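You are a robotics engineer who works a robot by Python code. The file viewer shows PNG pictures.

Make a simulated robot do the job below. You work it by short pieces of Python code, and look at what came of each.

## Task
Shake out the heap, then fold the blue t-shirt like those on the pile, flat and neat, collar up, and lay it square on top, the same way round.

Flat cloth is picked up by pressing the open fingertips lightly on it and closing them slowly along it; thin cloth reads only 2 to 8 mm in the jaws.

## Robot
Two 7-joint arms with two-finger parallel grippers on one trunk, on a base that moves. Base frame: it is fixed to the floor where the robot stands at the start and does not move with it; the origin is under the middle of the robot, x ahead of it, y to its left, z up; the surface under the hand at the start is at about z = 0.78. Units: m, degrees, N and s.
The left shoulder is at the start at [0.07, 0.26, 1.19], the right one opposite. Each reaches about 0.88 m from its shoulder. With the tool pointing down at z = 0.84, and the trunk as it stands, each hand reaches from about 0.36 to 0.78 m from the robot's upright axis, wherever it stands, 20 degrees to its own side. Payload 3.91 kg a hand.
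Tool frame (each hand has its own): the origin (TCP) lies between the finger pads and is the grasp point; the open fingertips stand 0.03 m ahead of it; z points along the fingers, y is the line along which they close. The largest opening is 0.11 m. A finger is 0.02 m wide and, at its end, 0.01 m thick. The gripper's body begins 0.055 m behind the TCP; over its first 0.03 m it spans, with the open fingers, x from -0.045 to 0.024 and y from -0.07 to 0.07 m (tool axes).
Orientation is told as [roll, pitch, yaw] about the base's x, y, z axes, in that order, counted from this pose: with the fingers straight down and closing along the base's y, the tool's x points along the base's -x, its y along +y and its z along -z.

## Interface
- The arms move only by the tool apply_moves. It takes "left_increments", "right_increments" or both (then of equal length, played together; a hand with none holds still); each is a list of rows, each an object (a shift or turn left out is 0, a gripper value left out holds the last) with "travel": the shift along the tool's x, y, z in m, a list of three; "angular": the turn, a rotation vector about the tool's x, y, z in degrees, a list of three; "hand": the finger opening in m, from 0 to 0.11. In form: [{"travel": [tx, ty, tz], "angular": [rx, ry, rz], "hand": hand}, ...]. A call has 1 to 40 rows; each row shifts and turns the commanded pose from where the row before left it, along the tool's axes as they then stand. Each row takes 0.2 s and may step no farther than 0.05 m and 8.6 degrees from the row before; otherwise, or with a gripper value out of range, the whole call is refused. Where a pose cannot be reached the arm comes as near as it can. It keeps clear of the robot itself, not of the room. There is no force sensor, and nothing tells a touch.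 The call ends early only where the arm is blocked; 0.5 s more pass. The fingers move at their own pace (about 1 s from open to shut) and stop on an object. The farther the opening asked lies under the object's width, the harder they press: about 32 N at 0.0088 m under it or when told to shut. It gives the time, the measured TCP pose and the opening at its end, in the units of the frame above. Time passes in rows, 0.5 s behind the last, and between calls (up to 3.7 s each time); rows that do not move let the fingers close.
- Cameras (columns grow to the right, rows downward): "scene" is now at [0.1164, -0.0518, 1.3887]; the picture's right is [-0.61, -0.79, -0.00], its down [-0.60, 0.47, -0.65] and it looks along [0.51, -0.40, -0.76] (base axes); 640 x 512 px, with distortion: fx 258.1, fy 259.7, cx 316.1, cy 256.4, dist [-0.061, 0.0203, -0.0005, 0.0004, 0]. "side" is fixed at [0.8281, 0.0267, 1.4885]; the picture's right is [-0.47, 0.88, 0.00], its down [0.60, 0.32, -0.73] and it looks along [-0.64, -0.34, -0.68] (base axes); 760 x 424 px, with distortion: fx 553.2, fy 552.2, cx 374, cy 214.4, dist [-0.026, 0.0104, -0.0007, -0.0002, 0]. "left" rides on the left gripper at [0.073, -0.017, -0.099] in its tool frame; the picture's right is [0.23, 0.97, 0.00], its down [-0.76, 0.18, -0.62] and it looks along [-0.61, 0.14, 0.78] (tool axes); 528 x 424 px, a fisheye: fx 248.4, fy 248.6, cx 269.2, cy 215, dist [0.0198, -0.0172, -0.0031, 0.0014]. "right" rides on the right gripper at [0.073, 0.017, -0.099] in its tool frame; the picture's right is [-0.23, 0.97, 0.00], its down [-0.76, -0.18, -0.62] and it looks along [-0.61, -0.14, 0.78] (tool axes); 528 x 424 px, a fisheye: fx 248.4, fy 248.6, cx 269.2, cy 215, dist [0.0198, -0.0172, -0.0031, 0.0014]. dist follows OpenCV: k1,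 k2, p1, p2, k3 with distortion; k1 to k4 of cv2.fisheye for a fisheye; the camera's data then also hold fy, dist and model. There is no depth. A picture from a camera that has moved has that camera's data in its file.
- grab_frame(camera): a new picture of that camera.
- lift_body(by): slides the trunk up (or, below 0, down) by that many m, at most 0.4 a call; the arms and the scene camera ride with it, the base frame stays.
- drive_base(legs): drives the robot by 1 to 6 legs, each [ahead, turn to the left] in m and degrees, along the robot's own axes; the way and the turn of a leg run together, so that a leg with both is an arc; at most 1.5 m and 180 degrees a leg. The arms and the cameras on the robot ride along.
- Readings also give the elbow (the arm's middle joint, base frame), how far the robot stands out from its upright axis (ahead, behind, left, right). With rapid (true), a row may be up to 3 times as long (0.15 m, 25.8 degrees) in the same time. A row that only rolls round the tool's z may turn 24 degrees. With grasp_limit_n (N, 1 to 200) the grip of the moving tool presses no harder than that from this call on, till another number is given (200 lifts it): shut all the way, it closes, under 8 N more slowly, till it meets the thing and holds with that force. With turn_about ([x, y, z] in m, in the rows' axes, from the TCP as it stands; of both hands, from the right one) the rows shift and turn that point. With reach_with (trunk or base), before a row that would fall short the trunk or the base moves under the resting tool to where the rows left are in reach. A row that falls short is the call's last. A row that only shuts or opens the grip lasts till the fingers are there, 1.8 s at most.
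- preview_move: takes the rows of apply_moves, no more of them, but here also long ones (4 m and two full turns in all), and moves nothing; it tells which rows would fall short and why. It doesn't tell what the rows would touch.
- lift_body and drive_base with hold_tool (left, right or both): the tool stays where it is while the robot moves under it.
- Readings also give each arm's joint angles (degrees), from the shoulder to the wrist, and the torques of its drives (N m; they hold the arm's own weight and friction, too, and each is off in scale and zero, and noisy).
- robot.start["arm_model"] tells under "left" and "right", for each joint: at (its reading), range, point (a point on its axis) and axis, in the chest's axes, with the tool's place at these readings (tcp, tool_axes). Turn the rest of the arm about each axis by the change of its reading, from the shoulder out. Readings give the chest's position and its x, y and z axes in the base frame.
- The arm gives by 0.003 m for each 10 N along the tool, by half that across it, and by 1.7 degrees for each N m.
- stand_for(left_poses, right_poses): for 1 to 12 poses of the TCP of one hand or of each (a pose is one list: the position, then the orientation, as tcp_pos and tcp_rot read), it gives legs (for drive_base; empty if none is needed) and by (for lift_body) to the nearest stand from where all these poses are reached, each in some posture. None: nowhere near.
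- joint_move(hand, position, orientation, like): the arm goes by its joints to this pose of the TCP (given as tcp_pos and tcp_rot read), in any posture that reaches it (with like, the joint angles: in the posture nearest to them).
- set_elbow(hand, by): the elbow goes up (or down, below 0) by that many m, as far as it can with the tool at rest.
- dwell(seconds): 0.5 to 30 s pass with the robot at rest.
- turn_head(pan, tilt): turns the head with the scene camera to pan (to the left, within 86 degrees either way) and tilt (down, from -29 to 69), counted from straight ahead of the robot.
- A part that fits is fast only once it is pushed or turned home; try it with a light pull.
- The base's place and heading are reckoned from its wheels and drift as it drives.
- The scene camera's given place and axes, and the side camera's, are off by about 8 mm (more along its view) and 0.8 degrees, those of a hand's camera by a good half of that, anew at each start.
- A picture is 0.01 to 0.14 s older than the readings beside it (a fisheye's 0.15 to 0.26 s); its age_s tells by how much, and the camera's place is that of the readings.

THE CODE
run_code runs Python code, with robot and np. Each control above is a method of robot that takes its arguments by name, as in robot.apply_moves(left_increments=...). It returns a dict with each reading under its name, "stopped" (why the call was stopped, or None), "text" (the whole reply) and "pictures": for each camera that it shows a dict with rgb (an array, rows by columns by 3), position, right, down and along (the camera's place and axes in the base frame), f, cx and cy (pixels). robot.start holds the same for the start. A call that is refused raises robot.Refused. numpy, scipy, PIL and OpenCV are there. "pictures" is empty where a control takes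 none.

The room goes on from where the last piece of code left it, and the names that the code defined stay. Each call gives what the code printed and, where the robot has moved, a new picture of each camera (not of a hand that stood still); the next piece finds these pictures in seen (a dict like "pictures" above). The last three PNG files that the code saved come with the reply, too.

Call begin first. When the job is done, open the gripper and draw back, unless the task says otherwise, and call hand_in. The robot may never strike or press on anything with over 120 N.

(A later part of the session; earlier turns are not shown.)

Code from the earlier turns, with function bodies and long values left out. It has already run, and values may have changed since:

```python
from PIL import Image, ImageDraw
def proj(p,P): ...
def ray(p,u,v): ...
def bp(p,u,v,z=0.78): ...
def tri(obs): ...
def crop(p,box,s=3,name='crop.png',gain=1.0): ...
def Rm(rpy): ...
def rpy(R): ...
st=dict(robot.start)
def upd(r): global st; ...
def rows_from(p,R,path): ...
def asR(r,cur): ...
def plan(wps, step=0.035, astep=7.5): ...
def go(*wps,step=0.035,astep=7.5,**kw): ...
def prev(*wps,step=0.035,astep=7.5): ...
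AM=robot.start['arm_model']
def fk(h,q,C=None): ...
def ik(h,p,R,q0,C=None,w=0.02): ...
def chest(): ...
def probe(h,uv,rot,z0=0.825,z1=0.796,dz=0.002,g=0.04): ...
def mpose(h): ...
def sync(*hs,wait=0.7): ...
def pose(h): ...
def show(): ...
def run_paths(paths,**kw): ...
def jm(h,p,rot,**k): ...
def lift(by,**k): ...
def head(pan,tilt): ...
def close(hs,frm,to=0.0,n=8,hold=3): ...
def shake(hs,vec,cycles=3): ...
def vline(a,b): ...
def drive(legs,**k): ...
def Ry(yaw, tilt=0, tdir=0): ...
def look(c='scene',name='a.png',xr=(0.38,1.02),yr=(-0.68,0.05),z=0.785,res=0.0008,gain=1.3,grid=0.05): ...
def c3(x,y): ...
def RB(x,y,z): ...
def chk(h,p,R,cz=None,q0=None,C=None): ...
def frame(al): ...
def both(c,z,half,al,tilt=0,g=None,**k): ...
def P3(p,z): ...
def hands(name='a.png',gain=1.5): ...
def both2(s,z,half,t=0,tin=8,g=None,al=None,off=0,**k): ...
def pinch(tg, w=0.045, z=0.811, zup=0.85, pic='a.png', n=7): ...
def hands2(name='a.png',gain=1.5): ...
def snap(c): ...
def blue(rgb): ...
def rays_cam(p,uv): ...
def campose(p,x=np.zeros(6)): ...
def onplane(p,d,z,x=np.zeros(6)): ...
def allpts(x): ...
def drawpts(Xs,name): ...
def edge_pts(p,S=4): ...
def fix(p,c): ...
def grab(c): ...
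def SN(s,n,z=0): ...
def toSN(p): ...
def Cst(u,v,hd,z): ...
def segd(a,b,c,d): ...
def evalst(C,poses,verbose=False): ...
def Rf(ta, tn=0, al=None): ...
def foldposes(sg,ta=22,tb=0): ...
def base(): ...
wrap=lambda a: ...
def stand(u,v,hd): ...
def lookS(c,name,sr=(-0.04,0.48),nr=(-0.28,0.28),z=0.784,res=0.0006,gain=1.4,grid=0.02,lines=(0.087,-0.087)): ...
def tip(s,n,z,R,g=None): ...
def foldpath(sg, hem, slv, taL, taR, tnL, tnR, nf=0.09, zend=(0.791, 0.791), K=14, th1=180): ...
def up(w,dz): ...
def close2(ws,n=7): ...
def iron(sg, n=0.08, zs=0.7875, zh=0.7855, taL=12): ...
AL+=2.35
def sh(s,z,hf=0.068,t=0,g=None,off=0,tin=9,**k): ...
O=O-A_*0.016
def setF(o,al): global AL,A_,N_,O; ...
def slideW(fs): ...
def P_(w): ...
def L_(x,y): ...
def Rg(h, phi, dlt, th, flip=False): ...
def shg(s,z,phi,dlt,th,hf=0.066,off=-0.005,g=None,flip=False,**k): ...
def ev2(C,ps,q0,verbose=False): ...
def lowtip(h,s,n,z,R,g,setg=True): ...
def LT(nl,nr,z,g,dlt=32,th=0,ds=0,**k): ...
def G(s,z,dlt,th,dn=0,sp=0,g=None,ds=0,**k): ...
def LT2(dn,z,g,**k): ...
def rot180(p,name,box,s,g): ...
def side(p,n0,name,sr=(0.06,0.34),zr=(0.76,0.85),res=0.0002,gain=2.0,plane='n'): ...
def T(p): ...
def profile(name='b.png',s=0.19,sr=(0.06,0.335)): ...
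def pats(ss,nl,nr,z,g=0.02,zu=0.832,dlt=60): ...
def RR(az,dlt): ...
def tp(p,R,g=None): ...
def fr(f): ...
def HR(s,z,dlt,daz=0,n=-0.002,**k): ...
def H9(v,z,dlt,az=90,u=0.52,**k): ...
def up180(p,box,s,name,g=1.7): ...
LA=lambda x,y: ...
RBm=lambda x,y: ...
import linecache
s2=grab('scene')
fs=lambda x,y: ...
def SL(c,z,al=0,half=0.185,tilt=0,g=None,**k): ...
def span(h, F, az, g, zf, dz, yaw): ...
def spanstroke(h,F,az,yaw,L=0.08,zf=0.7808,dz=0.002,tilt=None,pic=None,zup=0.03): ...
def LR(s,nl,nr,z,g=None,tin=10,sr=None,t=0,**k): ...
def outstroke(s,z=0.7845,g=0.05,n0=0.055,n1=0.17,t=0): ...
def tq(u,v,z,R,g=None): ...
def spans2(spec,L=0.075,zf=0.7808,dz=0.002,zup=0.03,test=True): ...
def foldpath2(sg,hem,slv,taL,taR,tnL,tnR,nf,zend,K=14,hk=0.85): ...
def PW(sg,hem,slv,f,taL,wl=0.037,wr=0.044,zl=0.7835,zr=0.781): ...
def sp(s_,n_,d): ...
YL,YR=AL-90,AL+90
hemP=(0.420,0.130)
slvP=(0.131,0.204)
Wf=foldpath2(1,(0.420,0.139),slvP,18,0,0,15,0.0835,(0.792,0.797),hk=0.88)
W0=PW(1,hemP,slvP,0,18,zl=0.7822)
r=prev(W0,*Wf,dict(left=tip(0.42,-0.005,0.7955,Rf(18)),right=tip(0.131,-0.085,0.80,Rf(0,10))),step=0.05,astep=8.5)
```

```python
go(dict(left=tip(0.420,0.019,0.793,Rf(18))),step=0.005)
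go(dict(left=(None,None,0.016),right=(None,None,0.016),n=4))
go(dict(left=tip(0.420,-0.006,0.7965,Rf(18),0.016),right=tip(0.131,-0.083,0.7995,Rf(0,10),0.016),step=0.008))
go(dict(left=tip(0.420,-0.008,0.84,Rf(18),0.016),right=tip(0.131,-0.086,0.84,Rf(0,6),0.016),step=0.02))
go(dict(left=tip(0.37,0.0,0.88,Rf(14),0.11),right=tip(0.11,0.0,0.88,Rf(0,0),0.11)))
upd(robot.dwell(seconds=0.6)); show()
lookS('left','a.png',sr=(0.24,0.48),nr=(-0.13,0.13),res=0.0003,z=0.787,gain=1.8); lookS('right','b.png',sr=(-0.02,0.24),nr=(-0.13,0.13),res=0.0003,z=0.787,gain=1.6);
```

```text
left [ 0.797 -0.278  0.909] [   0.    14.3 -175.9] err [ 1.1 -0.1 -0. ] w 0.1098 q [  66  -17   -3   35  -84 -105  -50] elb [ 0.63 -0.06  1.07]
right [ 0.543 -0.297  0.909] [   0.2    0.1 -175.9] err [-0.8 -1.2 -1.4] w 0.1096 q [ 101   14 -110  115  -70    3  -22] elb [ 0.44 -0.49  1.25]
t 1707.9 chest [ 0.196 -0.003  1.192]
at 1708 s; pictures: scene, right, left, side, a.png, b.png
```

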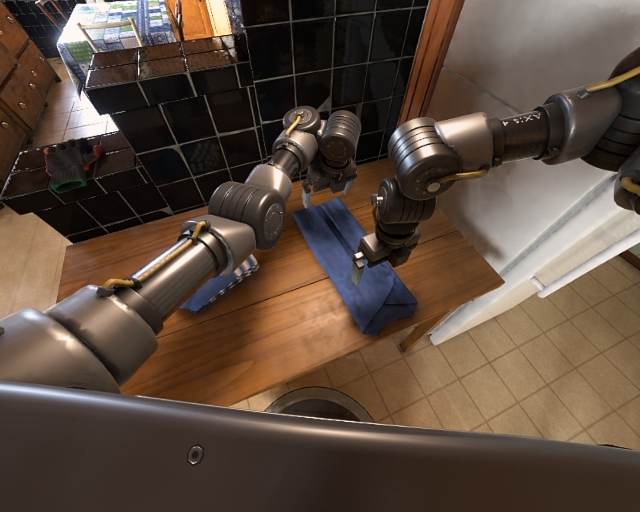

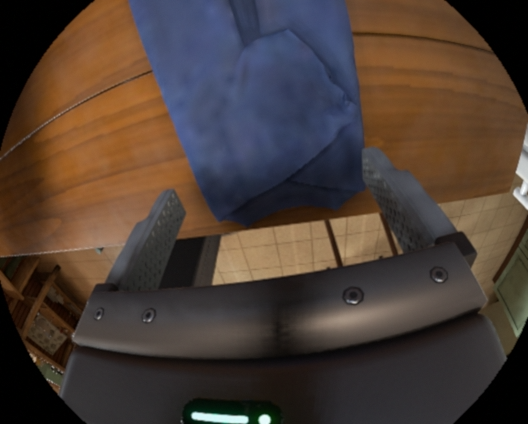

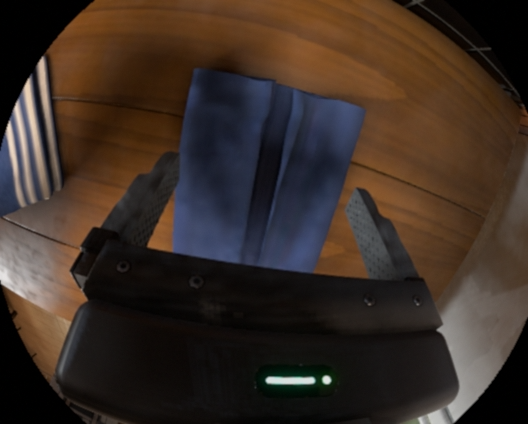

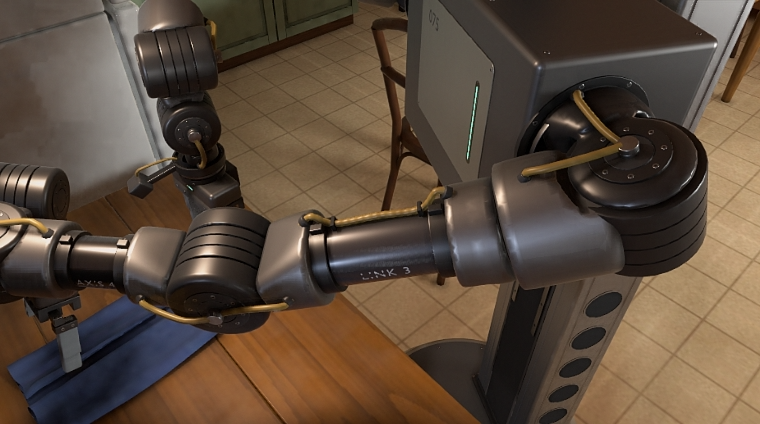

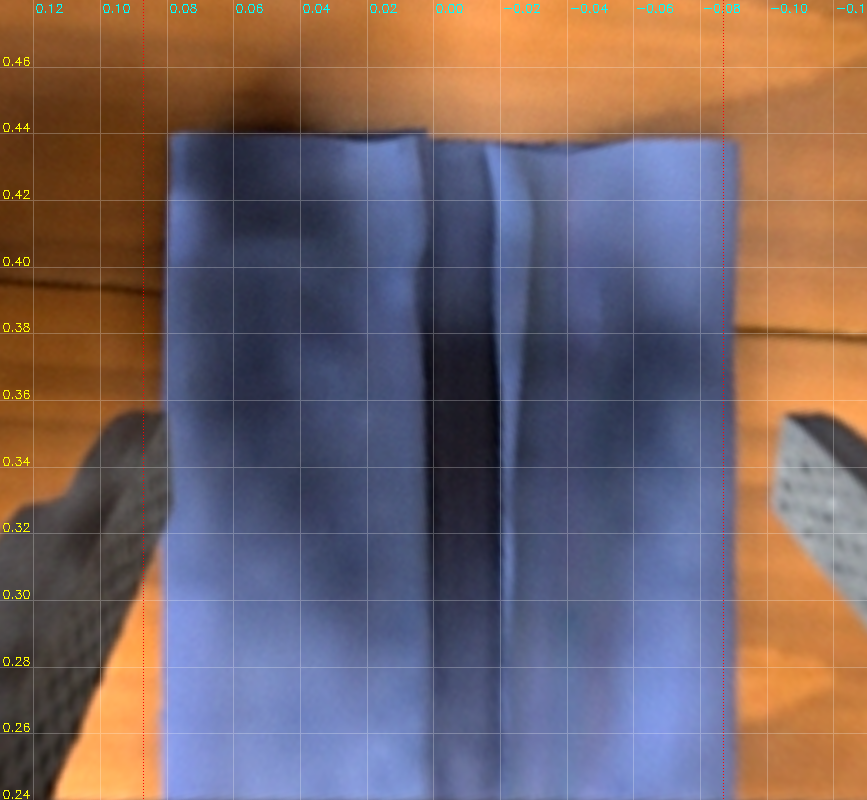

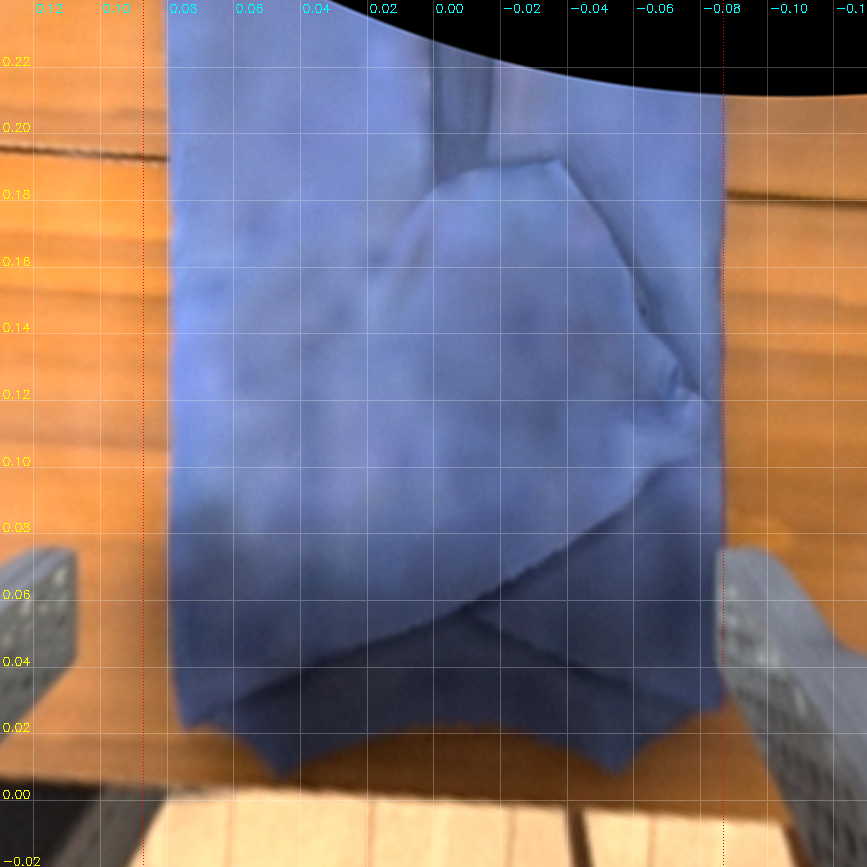

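```python
W=[dict(left=([0.74,-0.17,0.97],Rf(10)),right=([0.53,-0.33,0.95],None))]
r=prev(*W)
if 'short' not in r['text']:
    go(*W); show()
```

```text
left hand would fall short: row 1, 2, 3, 4 (row 1: joint 6 at its end (1 is at the shoulder); short by 0.006 m and 0.0 degrees; another posture of the arm reaches the last pose; with reach_with the robot looks for a place from which the rows are in reach)
at 1708 s; pictures: scene, side
```

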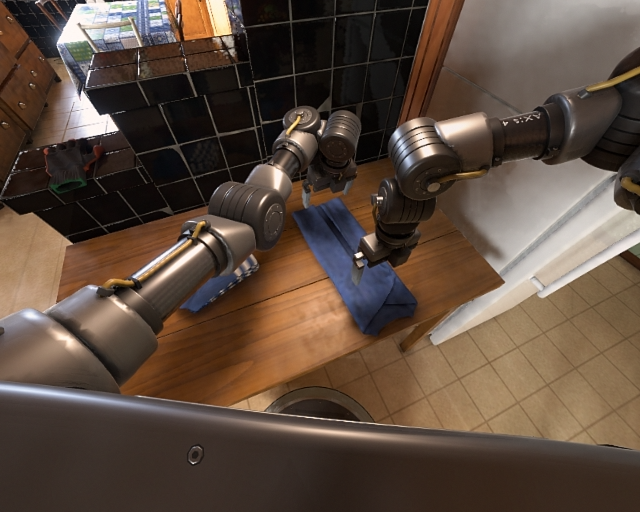

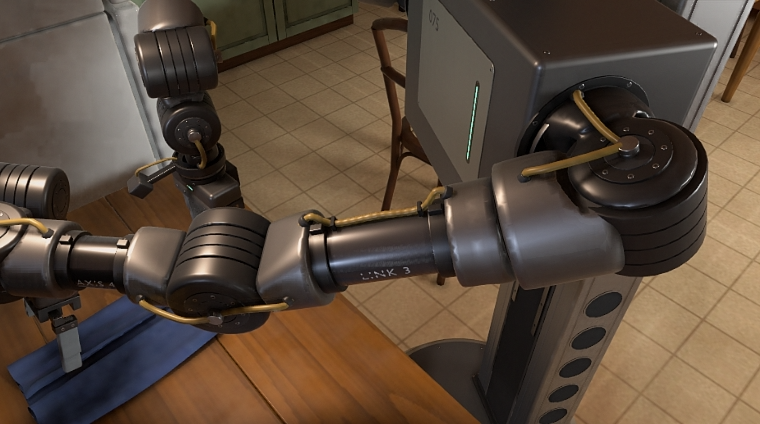

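```python
r=upd(robot.set_elbow(hand='left',by=0.17)); print(r['text'][:300]); sync(); show()
```

```text
time_s: 1708.3
left_tcp_pos: [0.6495, -0.5392, 0.9092]
left_tcp_rot: [0.0, 14.3, 163.6]
left_grip_width: 0.1098
left_joint angles: [65.6, -17.4, -2.6, 34.7, -84.1, -105.2, -49.8]
left_joint torques: [28.44, -4.56, 0.29, 4.71, 0.36, -0.15, -0.03]
left_elbow: [0.5697, -0.2732, 1.0716]
left hand out of
left [ 0.797 -0.278  0.909] [   0.    14.3 -175.9] err [0. 0. 0.] w 0.1098 q [  66  -17   -3   35  -84 -105  -50] elb [ 0.63 -0.06  1.07]
right [ 0.543 -0.297  0.909] [   0.2    0.1 -175.9] err [0. 0. 0.] w 0.1096 q [ 101   14 -110  115  -70    3  -22] elb [ 0.44 -0.49  1.25]
t 1709.0 chest [ 0.196 -0.003  1.192]
at 1709 s; pictures: scene, side
```

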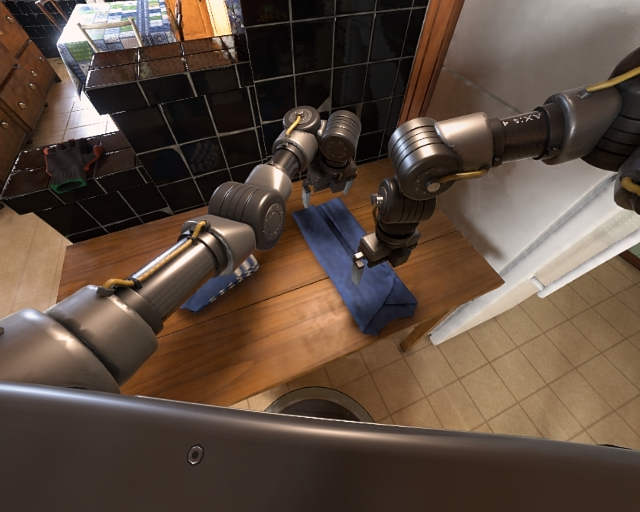

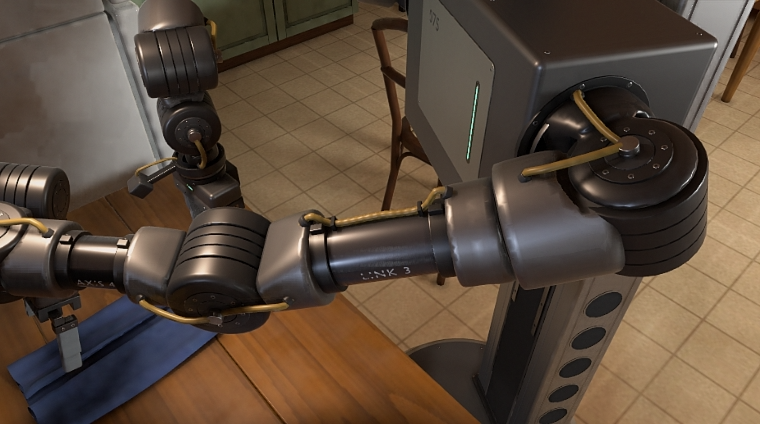

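```python
lift(0.08)
r=jm('left',[0.72,-0.12,1.0],Rf(8),like=[108,15,-118,100,-68,5,20]); show()
lift(-0.08); show()
```

```text
left [ 0.72 -0.12  1.  ] [   0.2    8.2 -175.8] err [0. 0. 0.] w 0.1098 q [ 106   14 -117  104  -68    2   30] elb [0.73 0.09 1.36]
right [ 0.544 -0.297  0.99 ] [   0.2    0.1 -175.9] err [-0.1  0.1  0.2] w 0.1096 q [ 102   14 -111  115  -69    3  -22] elb [ 0.44 -0.49  1.34]
t 1715.7 chest [ 0.196 -0.002  1.27 ]
left [ 0.719 -0.12   0.92 ] [   0.1    8.1 -175.9] err [0. 0. 0.] w 0.1098 q [ 106   13 -117  104  -68    2   30] elb [0.73 0.09 1.28]
right [ 0.544 -0.298  0.91 ] [   0.3    0.1 -175.9] err [0. 0. 0.] w 0.1096 q [ 102   14 -111  115  -69    3  -22] elb [ 0.44 -0.49  1.26]
t 1717.9 chest [ 0.195 -0.003  1.192]
at 1718 s; pictures: scene, left, side
```

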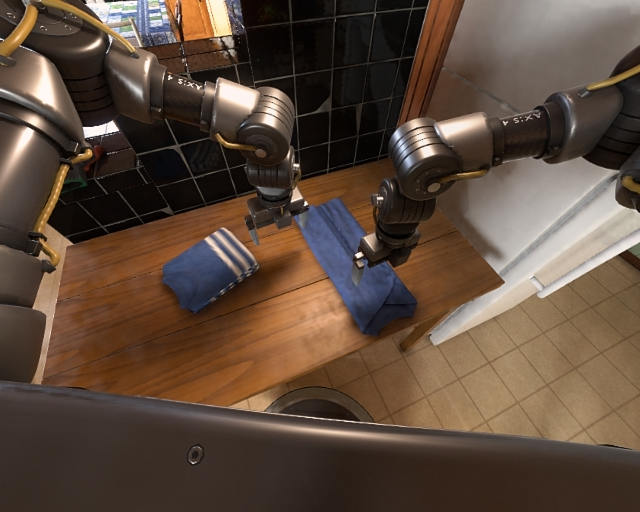

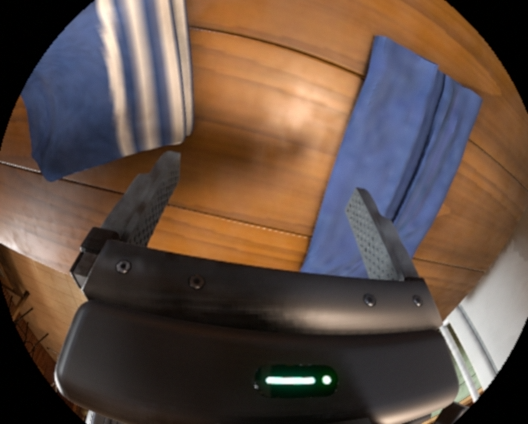

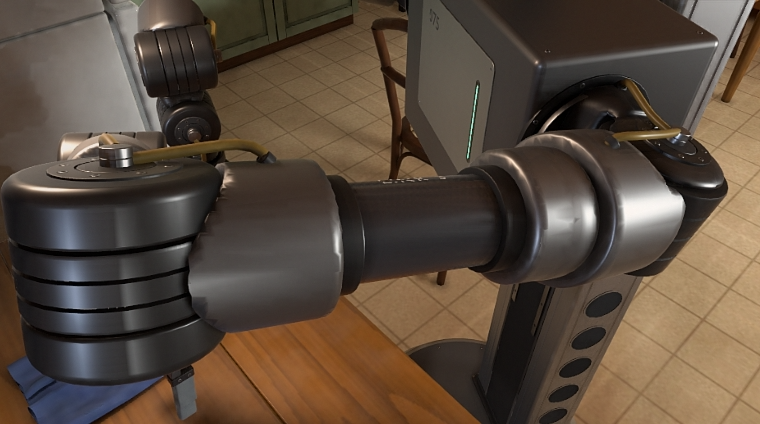

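```python
lift(1.16-chest()[0][2])
go(dict(left=(SN(0.34,0.09,0.88),Ry(-130),0.0),right=(SN(0.12,0.05,0.88),Ry(140),0.0)))
ok=spans2({'left':(*sp(0.325,0.0745,0),YL),'right':(*sp(0.135,0.073,180),YR)},L=0.105,zf=0.783,dz=0.003)
if ok:
    go(dict(left=(SN(0.37,0.15,0.90),None,0.0)))
    ok=spans2({'right':(*sp(0.225,0.074,180),YR)},L=0.10,zf=0.783,dz=0.003)
    go(dict(right=(SN(0.09,0.0,0.88),Ry(140),0.0)))
    ok=spans2({'left':(*sp(0.225,0.0745,0),YL)},L=0.10,zf=0.783,dz=0.003)
    go(dict(left=(SN(0.34,0.08,0.89),Ry(-130),0.11)))
    ok=spans2({'right':(*sp(0.122,-0.025,-93),AL+177)},L=0.06,zf=0.787,dz=0.001)
    go(dict(left=tip(0.35,0.01,0.88,Rf(14),0.11),right=tip(0.11,0.0,0.88,Rf(0,0),0.11)))
    upd(robot.dwell(seconds=0.6)); show()
    lookS('left','a.png',sr=(0.24,0.48),nr=(-0.13,0.13),res=0.0003,z=0.787,gain=1.8); lookS('right','b.png',sr=(-0.02,0.24),nr=(-0.13,0.13),res=0.0003,z=0.787,gain=1.6);
```

```text
every row is in reach
left [ 0.809 -0.2    0.816] [  1.3   0.1 -85.6] err [-0.2  1.6  1.1] w 0.1054 q [  91    0 -118   53  -67   16   87] elb [0.7  0.   1.16]
right [ 0.506 -0.226  0.817] [ 1.5 -0.4 94.4] err [-1.5 -0.2  2.6] w 0.1047 q [  93    5 -113  117  -68   -6   79] elb [ 0.48 -0.44  1.17]
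t 1728.2 chest [ 0.195 -0.003  1.165]
every row is in reach
left [ 0.795 -0.125  0.898] [  1.6  -0.1 -85.5] err [ 2.8  2.2 -2.4] w 0.0001 q [ 101   16 -113   82  -72   12   98] elb [0.74 0.1  1.23]
right [ 0.599 -0.217  0.816] [ 1.2  0.1 94.4] err [-0.   0.4  1.7] w 0.1 q [  93   -1 -113   94  -68    2   64] elb [ 0.5  -0.4   1.17]
t 1736.7 chest [ 0.196 -0.003  1.168]
every row is in reach
left [ 0.706 -0.208  0.815] [  1.3   0.1 -85.8] err [-1.8  1.3  0.5] w 0.1005 q [  94    1 -116   79  -66    8  110] elb [0.71 0.01 1.17]
right [ 0.522 -0.296  0.881] [  0.1   0.1 140.1] err [-2.1  1.3  0.6] w 0.0 q [ 103   15 -112  120  -68    2   26] elb [ 0.43 -0.5   1.23]
t 1745.5 chest [ 0.196 -0.002  1.158]
every row is in reach
left [ 0.769 -0.2    0.89 ] [  -0.2    0.2 -130.2] err [ 1.1 -0.1  0. ] w 0.1099 q [ 105    2 -124   73  -61   24   60] elb [0.7  0.02 1.24]
right [ 0.558 -0.354  0.819] [   1.     0.  -178.6] err [-1.   0.4  1.3] w 0.0602 q [  99   17 -121  106  -62    0  -31] elb [ 0.43 -0.51  1.2 ]
t 1754.2 chest [ 0.196 -0.003  1.16 ]
left [ 0.774 -0.269  0.909] [  -0.1   13.8 -175.7] err [-1.3  0.1  0.2] w 0.1099 q [ 105  -11 -125   61  -66   18   15] elb [ 0.65 -0.05  1.24]
right [ 0.543 -0.296  0.91 ] [   0.1   -0.1 -175.4] err [-0.9  0.4  0. ] w 0.1099 q [ 109   14 -113  117  -66    8  -20] elb [ 0.43 -0.49  1.27]
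t 1757.9 chest [ 0.197 -0.002  1.16 ]
at 1758 s; pictures: scene, left, side, a.png, b.png
```

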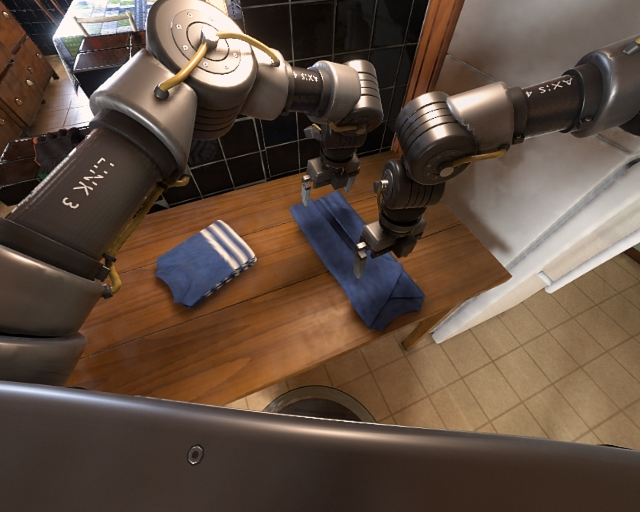

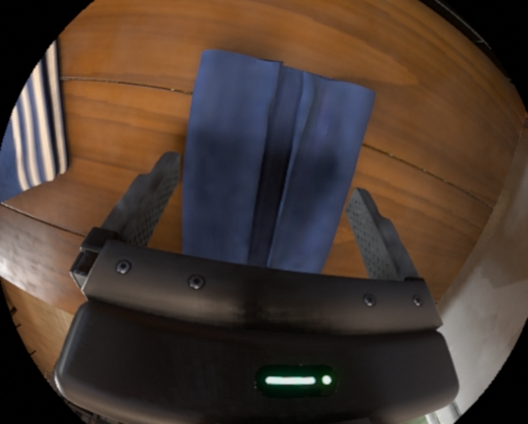

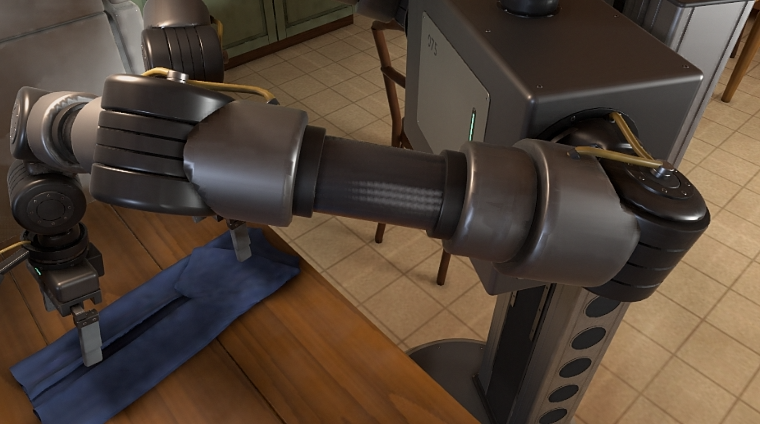

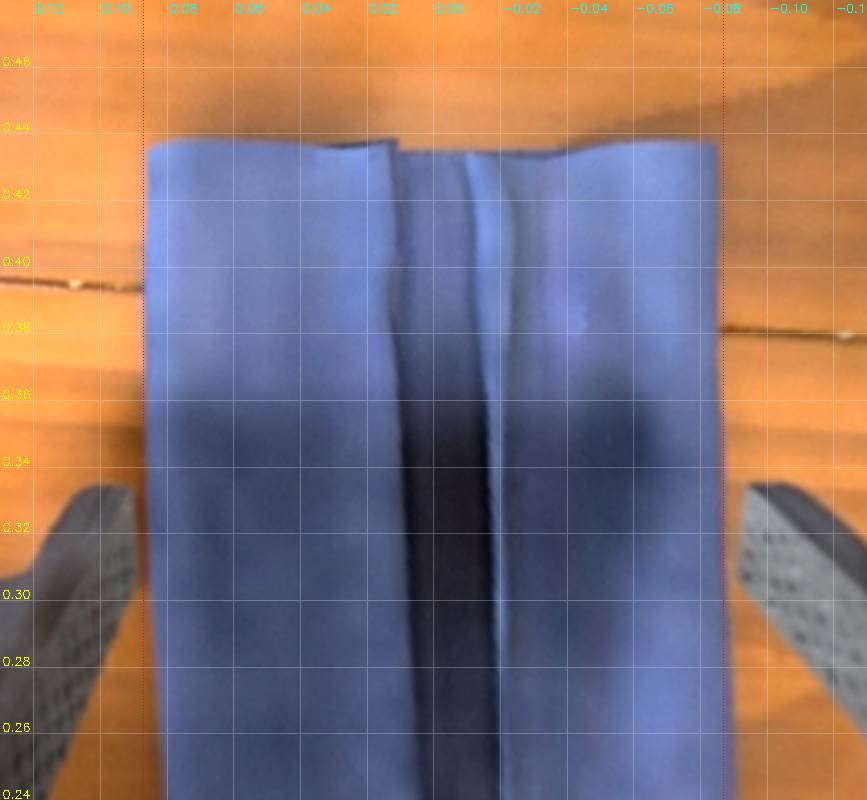

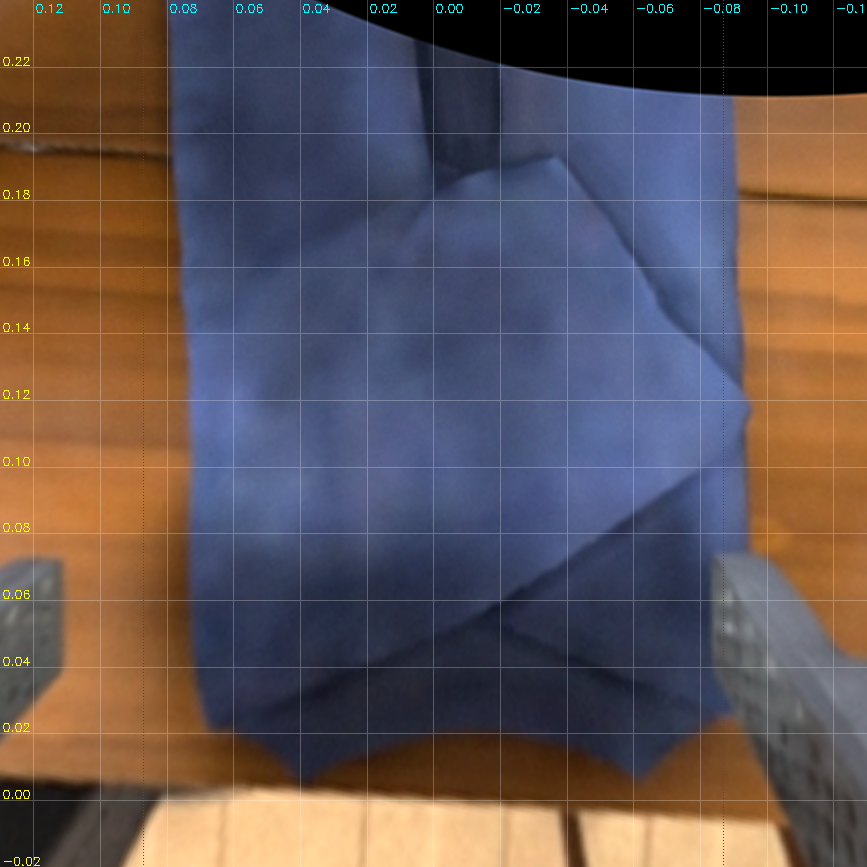

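```python
setF(SN(0.002,-0.0135),AL+1.9); print(O,AL)
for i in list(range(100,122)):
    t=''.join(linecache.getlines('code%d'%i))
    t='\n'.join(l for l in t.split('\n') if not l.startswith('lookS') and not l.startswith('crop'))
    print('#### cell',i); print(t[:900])
```

```text
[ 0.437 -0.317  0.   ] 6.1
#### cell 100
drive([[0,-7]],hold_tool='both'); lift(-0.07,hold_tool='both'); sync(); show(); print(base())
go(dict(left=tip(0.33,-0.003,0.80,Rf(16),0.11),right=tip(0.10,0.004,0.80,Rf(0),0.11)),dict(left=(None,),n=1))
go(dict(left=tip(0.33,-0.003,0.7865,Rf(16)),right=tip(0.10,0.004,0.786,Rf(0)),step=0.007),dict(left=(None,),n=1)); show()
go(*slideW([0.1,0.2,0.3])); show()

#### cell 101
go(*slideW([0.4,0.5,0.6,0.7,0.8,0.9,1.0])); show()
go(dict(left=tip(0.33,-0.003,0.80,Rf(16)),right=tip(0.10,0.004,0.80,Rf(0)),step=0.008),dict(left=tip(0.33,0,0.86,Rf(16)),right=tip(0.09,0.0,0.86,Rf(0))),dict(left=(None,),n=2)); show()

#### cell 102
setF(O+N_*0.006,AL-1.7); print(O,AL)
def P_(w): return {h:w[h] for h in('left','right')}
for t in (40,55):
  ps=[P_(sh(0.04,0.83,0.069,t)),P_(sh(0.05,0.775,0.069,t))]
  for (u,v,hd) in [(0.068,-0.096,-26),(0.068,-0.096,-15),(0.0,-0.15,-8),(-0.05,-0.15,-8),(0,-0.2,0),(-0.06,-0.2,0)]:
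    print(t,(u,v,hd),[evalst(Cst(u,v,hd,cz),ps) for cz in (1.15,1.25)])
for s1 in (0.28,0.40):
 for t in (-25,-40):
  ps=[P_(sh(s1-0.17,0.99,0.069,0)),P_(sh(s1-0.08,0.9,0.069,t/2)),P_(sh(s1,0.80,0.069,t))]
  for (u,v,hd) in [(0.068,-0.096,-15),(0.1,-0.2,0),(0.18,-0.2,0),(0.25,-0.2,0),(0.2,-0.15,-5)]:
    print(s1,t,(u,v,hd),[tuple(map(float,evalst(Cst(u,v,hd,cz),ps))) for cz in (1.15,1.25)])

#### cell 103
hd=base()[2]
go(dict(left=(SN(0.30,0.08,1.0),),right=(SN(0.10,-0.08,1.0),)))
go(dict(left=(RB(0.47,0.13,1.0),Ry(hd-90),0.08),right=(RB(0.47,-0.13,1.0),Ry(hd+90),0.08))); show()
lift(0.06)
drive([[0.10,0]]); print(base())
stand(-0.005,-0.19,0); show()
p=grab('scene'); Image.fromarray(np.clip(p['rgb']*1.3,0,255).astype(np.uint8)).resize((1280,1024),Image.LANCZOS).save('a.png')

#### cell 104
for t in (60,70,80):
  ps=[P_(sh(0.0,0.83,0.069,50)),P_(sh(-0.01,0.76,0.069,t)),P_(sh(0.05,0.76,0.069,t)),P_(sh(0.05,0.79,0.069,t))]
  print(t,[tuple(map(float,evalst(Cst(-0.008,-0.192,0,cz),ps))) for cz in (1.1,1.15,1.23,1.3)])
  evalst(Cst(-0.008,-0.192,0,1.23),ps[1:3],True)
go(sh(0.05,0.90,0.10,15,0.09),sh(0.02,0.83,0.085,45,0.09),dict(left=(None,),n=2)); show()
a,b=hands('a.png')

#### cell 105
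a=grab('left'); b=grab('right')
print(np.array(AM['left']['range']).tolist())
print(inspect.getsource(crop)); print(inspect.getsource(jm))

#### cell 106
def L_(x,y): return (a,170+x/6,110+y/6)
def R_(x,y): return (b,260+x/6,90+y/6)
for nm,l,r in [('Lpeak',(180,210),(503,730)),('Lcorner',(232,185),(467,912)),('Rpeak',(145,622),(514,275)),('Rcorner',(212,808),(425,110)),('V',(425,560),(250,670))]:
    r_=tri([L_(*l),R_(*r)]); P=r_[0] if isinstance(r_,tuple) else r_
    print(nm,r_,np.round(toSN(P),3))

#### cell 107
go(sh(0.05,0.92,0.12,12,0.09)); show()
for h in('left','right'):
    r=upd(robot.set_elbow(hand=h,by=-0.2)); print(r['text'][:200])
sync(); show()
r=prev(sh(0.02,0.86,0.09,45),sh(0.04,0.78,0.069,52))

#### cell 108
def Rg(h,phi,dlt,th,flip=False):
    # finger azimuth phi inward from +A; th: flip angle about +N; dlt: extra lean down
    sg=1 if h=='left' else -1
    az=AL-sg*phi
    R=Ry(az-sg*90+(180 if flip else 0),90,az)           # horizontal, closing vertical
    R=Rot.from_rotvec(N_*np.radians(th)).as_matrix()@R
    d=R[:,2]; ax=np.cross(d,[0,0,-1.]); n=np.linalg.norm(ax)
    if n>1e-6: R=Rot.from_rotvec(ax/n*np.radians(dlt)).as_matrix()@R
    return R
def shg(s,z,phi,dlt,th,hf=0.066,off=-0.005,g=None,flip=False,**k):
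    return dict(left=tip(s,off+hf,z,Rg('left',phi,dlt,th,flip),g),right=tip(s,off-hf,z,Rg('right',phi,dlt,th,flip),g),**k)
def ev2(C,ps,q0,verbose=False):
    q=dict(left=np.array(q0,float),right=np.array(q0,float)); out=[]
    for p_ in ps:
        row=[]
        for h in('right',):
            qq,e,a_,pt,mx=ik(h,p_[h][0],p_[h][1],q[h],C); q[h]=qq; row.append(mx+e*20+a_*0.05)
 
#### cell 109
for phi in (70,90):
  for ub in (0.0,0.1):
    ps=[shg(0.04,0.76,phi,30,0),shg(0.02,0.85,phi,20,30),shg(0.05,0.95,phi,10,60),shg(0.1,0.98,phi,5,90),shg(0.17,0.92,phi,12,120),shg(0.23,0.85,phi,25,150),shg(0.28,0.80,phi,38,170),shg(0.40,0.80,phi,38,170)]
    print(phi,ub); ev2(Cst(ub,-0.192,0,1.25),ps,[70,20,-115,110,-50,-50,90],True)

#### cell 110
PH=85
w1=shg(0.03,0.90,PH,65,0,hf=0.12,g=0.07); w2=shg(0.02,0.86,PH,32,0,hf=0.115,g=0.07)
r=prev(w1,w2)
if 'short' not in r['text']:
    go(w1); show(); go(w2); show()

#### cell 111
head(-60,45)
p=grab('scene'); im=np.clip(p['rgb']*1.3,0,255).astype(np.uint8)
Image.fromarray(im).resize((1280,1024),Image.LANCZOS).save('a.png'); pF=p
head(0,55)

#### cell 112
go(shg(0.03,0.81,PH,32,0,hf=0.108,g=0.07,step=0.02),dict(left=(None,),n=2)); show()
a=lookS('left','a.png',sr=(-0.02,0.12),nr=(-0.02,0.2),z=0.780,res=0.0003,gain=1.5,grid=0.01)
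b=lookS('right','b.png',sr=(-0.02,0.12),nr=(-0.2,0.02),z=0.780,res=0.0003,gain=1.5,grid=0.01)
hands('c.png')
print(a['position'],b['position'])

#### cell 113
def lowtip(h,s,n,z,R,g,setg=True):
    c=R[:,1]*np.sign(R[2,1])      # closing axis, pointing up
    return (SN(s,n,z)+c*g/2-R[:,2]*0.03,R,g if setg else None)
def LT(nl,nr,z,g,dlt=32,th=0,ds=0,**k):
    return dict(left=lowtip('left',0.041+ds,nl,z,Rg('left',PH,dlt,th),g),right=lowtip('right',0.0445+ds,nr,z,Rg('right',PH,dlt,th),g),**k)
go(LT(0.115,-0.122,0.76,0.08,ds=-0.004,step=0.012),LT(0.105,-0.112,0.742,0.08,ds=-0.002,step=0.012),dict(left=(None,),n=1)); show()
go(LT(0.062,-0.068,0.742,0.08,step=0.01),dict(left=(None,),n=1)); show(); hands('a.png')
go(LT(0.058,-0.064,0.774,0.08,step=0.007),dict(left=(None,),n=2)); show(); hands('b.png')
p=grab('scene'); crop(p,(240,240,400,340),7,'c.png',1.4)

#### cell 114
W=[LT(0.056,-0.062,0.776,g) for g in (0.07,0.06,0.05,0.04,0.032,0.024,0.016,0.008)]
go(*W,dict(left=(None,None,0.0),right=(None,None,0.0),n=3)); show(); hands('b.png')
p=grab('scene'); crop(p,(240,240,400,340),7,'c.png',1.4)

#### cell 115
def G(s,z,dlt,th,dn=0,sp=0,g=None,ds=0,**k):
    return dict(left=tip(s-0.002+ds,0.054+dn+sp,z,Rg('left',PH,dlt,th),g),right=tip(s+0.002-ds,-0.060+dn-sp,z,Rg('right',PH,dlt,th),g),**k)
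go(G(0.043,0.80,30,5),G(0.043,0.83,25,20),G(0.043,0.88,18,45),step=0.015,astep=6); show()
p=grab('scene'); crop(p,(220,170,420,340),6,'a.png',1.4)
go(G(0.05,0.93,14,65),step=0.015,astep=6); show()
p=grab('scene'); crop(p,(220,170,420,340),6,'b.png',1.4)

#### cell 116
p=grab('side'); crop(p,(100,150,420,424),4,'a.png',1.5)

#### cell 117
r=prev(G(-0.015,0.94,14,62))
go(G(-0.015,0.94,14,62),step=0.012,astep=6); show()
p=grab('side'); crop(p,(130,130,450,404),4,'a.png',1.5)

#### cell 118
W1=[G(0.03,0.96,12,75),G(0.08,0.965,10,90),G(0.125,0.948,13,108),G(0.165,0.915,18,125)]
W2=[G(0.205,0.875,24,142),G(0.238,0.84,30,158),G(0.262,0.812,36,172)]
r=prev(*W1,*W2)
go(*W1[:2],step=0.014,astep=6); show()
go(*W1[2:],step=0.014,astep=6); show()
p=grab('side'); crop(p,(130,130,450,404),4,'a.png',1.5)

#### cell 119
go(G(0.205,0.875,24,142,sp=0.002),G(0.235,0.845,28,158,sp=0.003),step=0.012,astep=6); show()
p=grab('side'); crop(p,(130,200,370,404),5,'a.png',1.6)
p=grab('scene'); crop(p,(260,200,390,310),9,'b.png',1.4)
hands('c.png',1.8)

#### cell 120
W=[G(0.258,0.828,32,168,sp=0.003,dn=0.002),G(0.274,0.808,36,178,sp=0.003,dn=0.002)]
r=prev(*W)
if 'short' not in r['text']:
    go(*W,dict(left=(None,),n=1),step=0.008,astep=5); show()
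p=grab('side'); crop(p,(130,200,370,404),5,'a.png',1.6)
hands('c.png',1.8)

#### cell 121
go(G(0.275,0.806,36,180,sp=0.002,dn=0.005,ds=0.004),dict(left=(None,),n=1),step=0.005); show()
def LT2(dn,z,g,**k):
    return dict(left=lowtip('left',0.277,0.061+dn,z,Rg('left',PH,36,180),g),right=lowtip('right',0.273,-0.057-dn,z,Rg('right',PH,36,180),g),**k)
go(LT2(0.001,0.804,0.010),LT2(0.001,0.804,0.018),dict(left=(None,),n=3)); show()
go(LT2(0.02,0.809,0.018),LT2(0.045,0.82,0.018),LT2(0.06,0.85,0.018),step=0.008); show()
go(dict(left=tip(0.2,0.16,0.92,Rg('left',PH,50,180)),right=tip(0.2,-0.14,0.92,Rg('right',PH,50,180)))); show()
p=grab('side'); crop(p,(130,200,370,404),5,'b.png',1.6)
at 1758 s; pictures: none, as the robot has not moved
```

```python
print({k:v for k,v in st.items() if 'stand' in k or 'out' in k or 'reach' in k})
print(np.array(AM['left']['range']).tolist())
head(35,50); p=grab('scene'); Image.fromarray(np.clip(p['rgb']*1.3,0,255).astype(np.uint8)).resize((1280,1024),Image.LANCZOS).save('a.png'); pW1=p
```

```text
{'stands out': [0.69, 0.284, 0.327, 0.395], 'left hand out of reach, approached as far as the arm can': 'row 1', "left joints allow a turn about the tool's z of": [200.0, -170.0], "right joints allow a turn about the tool's z of": [190.0, -150.0], 'right hand out of reach, approached as far as the arm can': 'row 1'}
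[[-66.0, 170.0], [-23.0, 147.0], [-147.0, 147.0], [2.0, 144.0], [-84.0, 84.0], [-115.0, 115.0], [-172.0, 172.0]]
at 1759 s; pictures: scene, side, a.png
```

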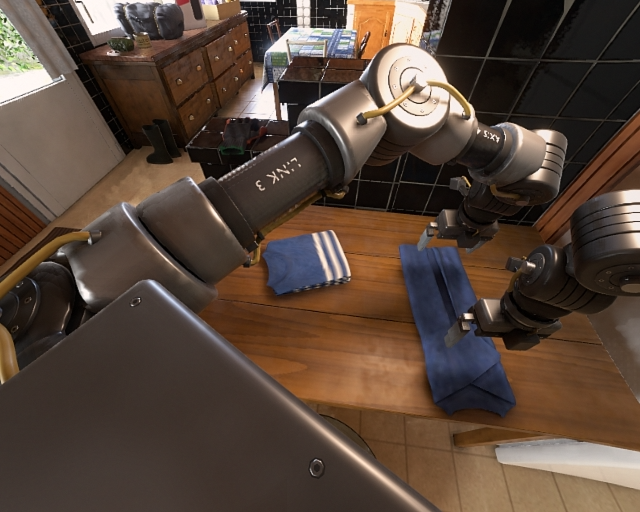

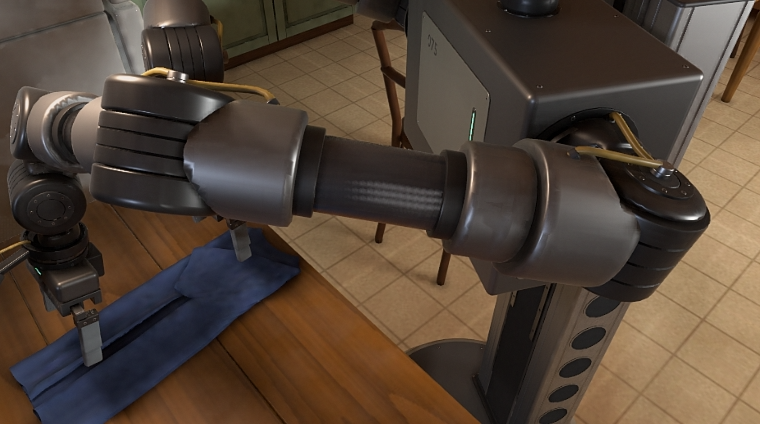

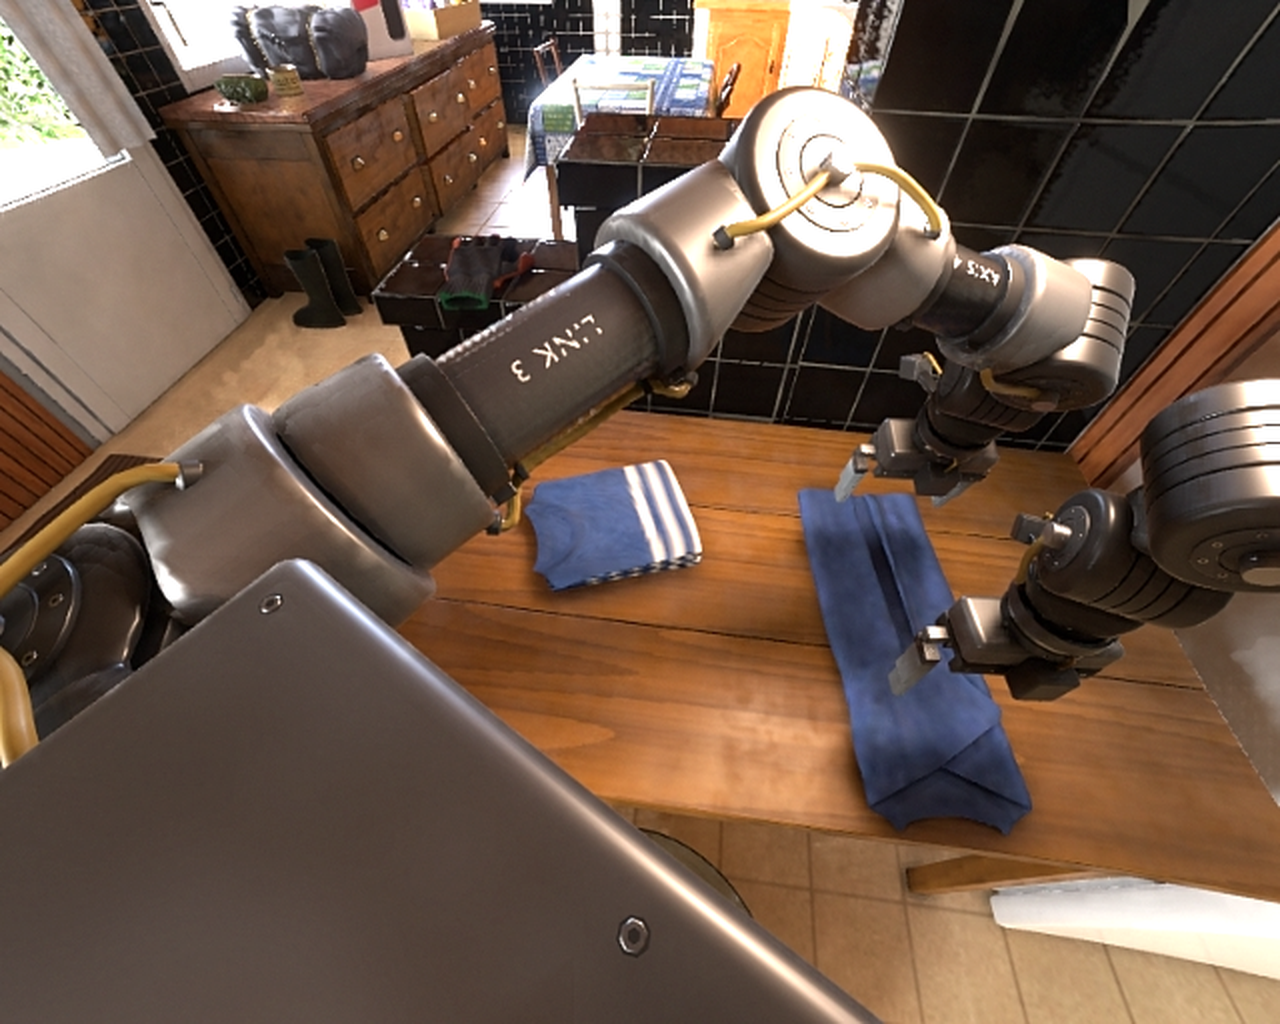

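```python
def onu(p,x,y,u=1.03):
    d=ray(p,x,y); o=np.array(p['position']); return (o+d*(u-o[0])/d[0]).round(3)
for nm,xy in dict(mid_l=(275,163),mid_r=(378,170),low_l=(208,203),low_r=(283,208),tall=(395,30)).items(): print(nm,onu(s2,*xy,1.02))
print('legs',bp(s2,222,413,0).round(3),bp(s2,427,457,0).round(3),'table corners',bp(s2,141,362).round(3),bp(s2,218,238).round(3))
print('base disc',bp(s2,316,456,0.12).round(3),bp(s2,378,500,0.12).round(3),bp(s2,255,500,0.12).round(3))
Osave,ALsave=O.copy(),AL
setF([0.715,0.1575],-67.7)
def UW(s_,z,phi,dlt,th,hf=0.058): return dict(left=tip(s_,hf,z,Rg('left',phi,dlt,th)),right=tip(s_,-hf,z,Rg('right',phi,dlt,th)))
def ev3(C,ps,verbose=False,seeds=dict(left=[60,45,-105,105,0,10,-40],right=[60,45,-105,105,0,10,-40])):
    q={h:np.array(seeds[h],float) for h in seeds}; worst={'left':0,'right':0}; umax=0; clr=1
    for p_ in ps:
        pts={}
        for h in q:
            qq,e,a_,pt,mx=ik(h,p_[h][0],p_[h][1],q[h],C); q[h]=qq; worst[h]=max(worst[h],mx+e*20+a_*0.05); umax=max(umax,pt[3][0],pt[5][0]); pts[h]=[pt[1],pt[3],pt[5],p_[h][0]]
            if verbose: print(h,p_[h][0].round(3),qq.round(0),round(mx,2),round(e,3),'elb',pt[3].round(2),'wr',pt[5].round(2))
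        clr=min(clr,min(segd(pts['left'][i],pts['left'][i+1],pts['right'][j],pts['right'][j+1]) for i in range(2) for j in range(2)))
    return [round(float(x),2) for x in(worst['left'],worst['right'],umax,clr)]
for phi in(85,65):
  ps=[UW(0.03,0.83,phi,34,0,0.11),UW(0.03,0.83,phi,34,0),UW(0.07,0.90,phi,25,35),UW(0.14,0.98,phi,18,65),UW(0.20,1.02,phi,15,88)]
  for stn in[(0.15,0.3,-15),(0.18,0.35,-25),(0.15,0.42,-30),(0.2,0.25,-15),(0.22,0.2,-20),(0.15,0.45,-40),(0.25,0.68,-45),(0.4,0.72,-60)]:
    print(phi,stn,[ev3(Cst(*stn,cz),ps) for cz in(1.15,1.28)])
setF(Osave,ALsave)
```

```text
mid_l [1.02  0.172 1.15 ]
mid_r [ 1.02  -0.175  1.156]
low_l [1.02  0.485 0.952]
low_r [1.02  0.161 0.965]
tall [ 1.02  -0.158  1.506]
legs [0.464 0.446 0.   ] [ 0.461 -0.624  0.   ] table corners [0.423 0.469 0.78 ] [0.997 0.479 0.78 ]
base disc [ 0.361 -0.089  0.12 ] [ 0.259 -0.369  0.12 ] [0.168 0.134 0.12 ]
85 (0.15, 0.3, -15) [[4.37, 0.78, 0.91, 0.36], [4.64, 0.54, 0.88, 0.38]]
85 (0.18, 0.35, -25) [[3.55, 0.73, 0.96, 0.38], [3.85, 0.49, 0.92, 0.4]]
85 (0.15, 0.42, -30) [[4.28, 0.54, 0.93, 0.4], [4.57, 0.47, 0.9, 0.41]]
85 (0.2, 0.25, -15) [[3.16, 0.88, 0.96, 0.37], [3.46, 0.69, 0.93, 0.37]]
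85 (0.22, 0.2, -20) [[2.08, 0.85, 1.0, 0.39], [2.36, 0.69, 0.98, 0.38]]
85 (0.15, 0.45, -40) [[3.79, 0.52, 0.95, 0.4], [4.09, 0.57, 0.92, 0.41]]
85 (0.25, 0.68, -45) [[5.08, 1.4, 0.93, 0.46], [5.41, 1.8, 0.9, 0.45]]
85 (0.4, 0.72, -60) [[3.0, 1.75, 0.99, 0.48], [3.36, 2.13, 0.98, 0.48]]
65 (0.15, 0.3, -15) [[3.89, 1.12, 0.92, 0.33], [4.04, 0.6, 0.88, 0.34]]
65 (0.18, 0.35, -25) [[3.12, 0.76, 0.95, 0.37], [3.28, 0.53, 0.92, 0.36]]
65 (0.15, 0.42, -30) [[3.88, 0.61, 0.93, 0.36], [4.04, 0.52, 0.9, 0.37]]
65 (0.2, 0.25, -15) [[2.67, 1.5, 0.95, 0.35], [2.84, 0.95, 0.93, 0.35]]
65 (0.22, 0.2, -20) [[1.51, 1.3, 0.98, 0.36], [1.67, 0.91, 0.97, 0.36]]
65 (0.15, 0.45, -40) [[3.41, 0.6, 0.95, 0.39], [3.55, 0.6, 0.92, 0.37]]
65 (0.25, 0.68, -45) [[4.87, 1.53, 0.93, 0.42], [5.07, 1.7, 0.9, 0.41]]
65 (0.4, 0.72, -60) [[2.89, 1.76, 0.96, 0.44], [3.07, 1.94, 0.95, 0.44]]
at 1759 s; pictures: none, as the robot has not moved
```

```python
setF([0.715,0.1575],-67.7)
def UW(s_,z,pl,pr,dlt,th,hf=0.058): return dict(left=tip(s_,hf,z,Rg('left',pl,dlt,th)),right=tip(s_,-hf,z,Rg('right',pr,dlt,th)))
import itertools,time
t0=time.time(); res=[]
for pl in(45,65,85):
  ps=[UW(0.03,0.83,pl,85,34,0,0.10),UW(0.03,0.83,pl,85,34,0),UW(0.08,0.91,pl,85,25,40),UW(0.20,1.02,pl,85,15,88)]
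  for u,v,hd in itertools.product((0.2,0.25),(0.1,0.2),(-15,-28,-40)):
    if np.hypot(u-0.464,v-0.446)<0.32: continue
    res.append((pl,(u,v,hd),ev3(Cst(u,v,hd,1.25),ps)))
for r_ in sorted(res,key=lambda x:max(x[2][:2]))[:14]: print(r_)
print(time.time()-t0)
setF(Osave,ALsave)
```

```text
(45, (0.25, 0.1, -40), [0.83, 0.82, 0.94, 0.35])
(45, (0.25, 0.2, -40), [0.83, 0.68, 0.94, 0.42])
(45, (0.25, 0.1, -28), [0.85, 0.76, 0.94, 0.39])
(85, (0.25, 0.2, -40), [0.86, 0.68, 1.04, 0.42])
(65, (0.25, 0.1, -40), [0.87, 0.82, 1.0, 0.35])
(65, (0.25, 0.2, -40), [0.87, 0.68, 1.0, 0.42])
(45, (0.2, 0.1, -40), [0.88, 0.87, 0.94, 0.36])
(45, (0.25, 0.2, -28), [0.9, 0.68, 0.94, 0.43])
(45, (0.2, 0.2, -40), [0.91, 0.73, 0.94, 0.43])
(85, (0.25, 0.1, -40), [0.92, 0.82, 1.04, 0.35])
(65, (0.25, 0.1, -28), [0.93, 0.76, 1.0, 0.39])
(85, (0.25, 0.1, -28), [0.93, 0.76, 1.04, 0.38])
(65, (0.25, 0.2, -28), [0.94, 0.68, 1.0, 0.45])
(45, (0.2, 0.1, -28), [0.95, 0.78, 0.94, 0.4])
13.802974224090576
at 1759 s; pictures: none, as the robot has not moved
```

```python
head(0,55)
go(dict(left=(RB(0.52,0.15,0.98),None),right=(RB(0.46,-0.12,0.98),None)))
stand(0.075,-0.095,-25)
go(dict(left=tip(0.32,0,0.86,Rf(16),0.11),right=tip(0.10,0,0.86,Rf(0),0.11)),dict(left=(None,),n=3)); show()
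lookS('left','a.png',sr=(0.2,0.48),nr=(-0.13,0.13),res=0.0004,z=0.787,gain=1.8); lookS('right','b.png',sr=(-0.02,0.24),nr=(-0.13,0.13),res=0.0004,z=0.787,gain=1.6);
```

```text
legs 64.9 -0.15
base [  0.082  -0.096 -25.   ]
left [ 0.746 -0.28   0.89 ] [   0.    15.9 -173.7] err [-1.   4.3  1.3] w 0.1099 q [ 103   -3 -129   59  -62   15    6] elb [ 0.57 -0.09  1.22]
right [ 0.539 -0.306  0.889] [   0.    -0.1 -173.8] err [ 2.   0.9 -1.4] w 0.1099 q [ 104   -3 -114   89  -66   14  -29] elb [ 0.39 -0.47  1.24]
t 1774.3 chest [ 0.081 -0.096  1.159]
at 1774 s; pictures: scene, right, left, side, a.png, b.png
```

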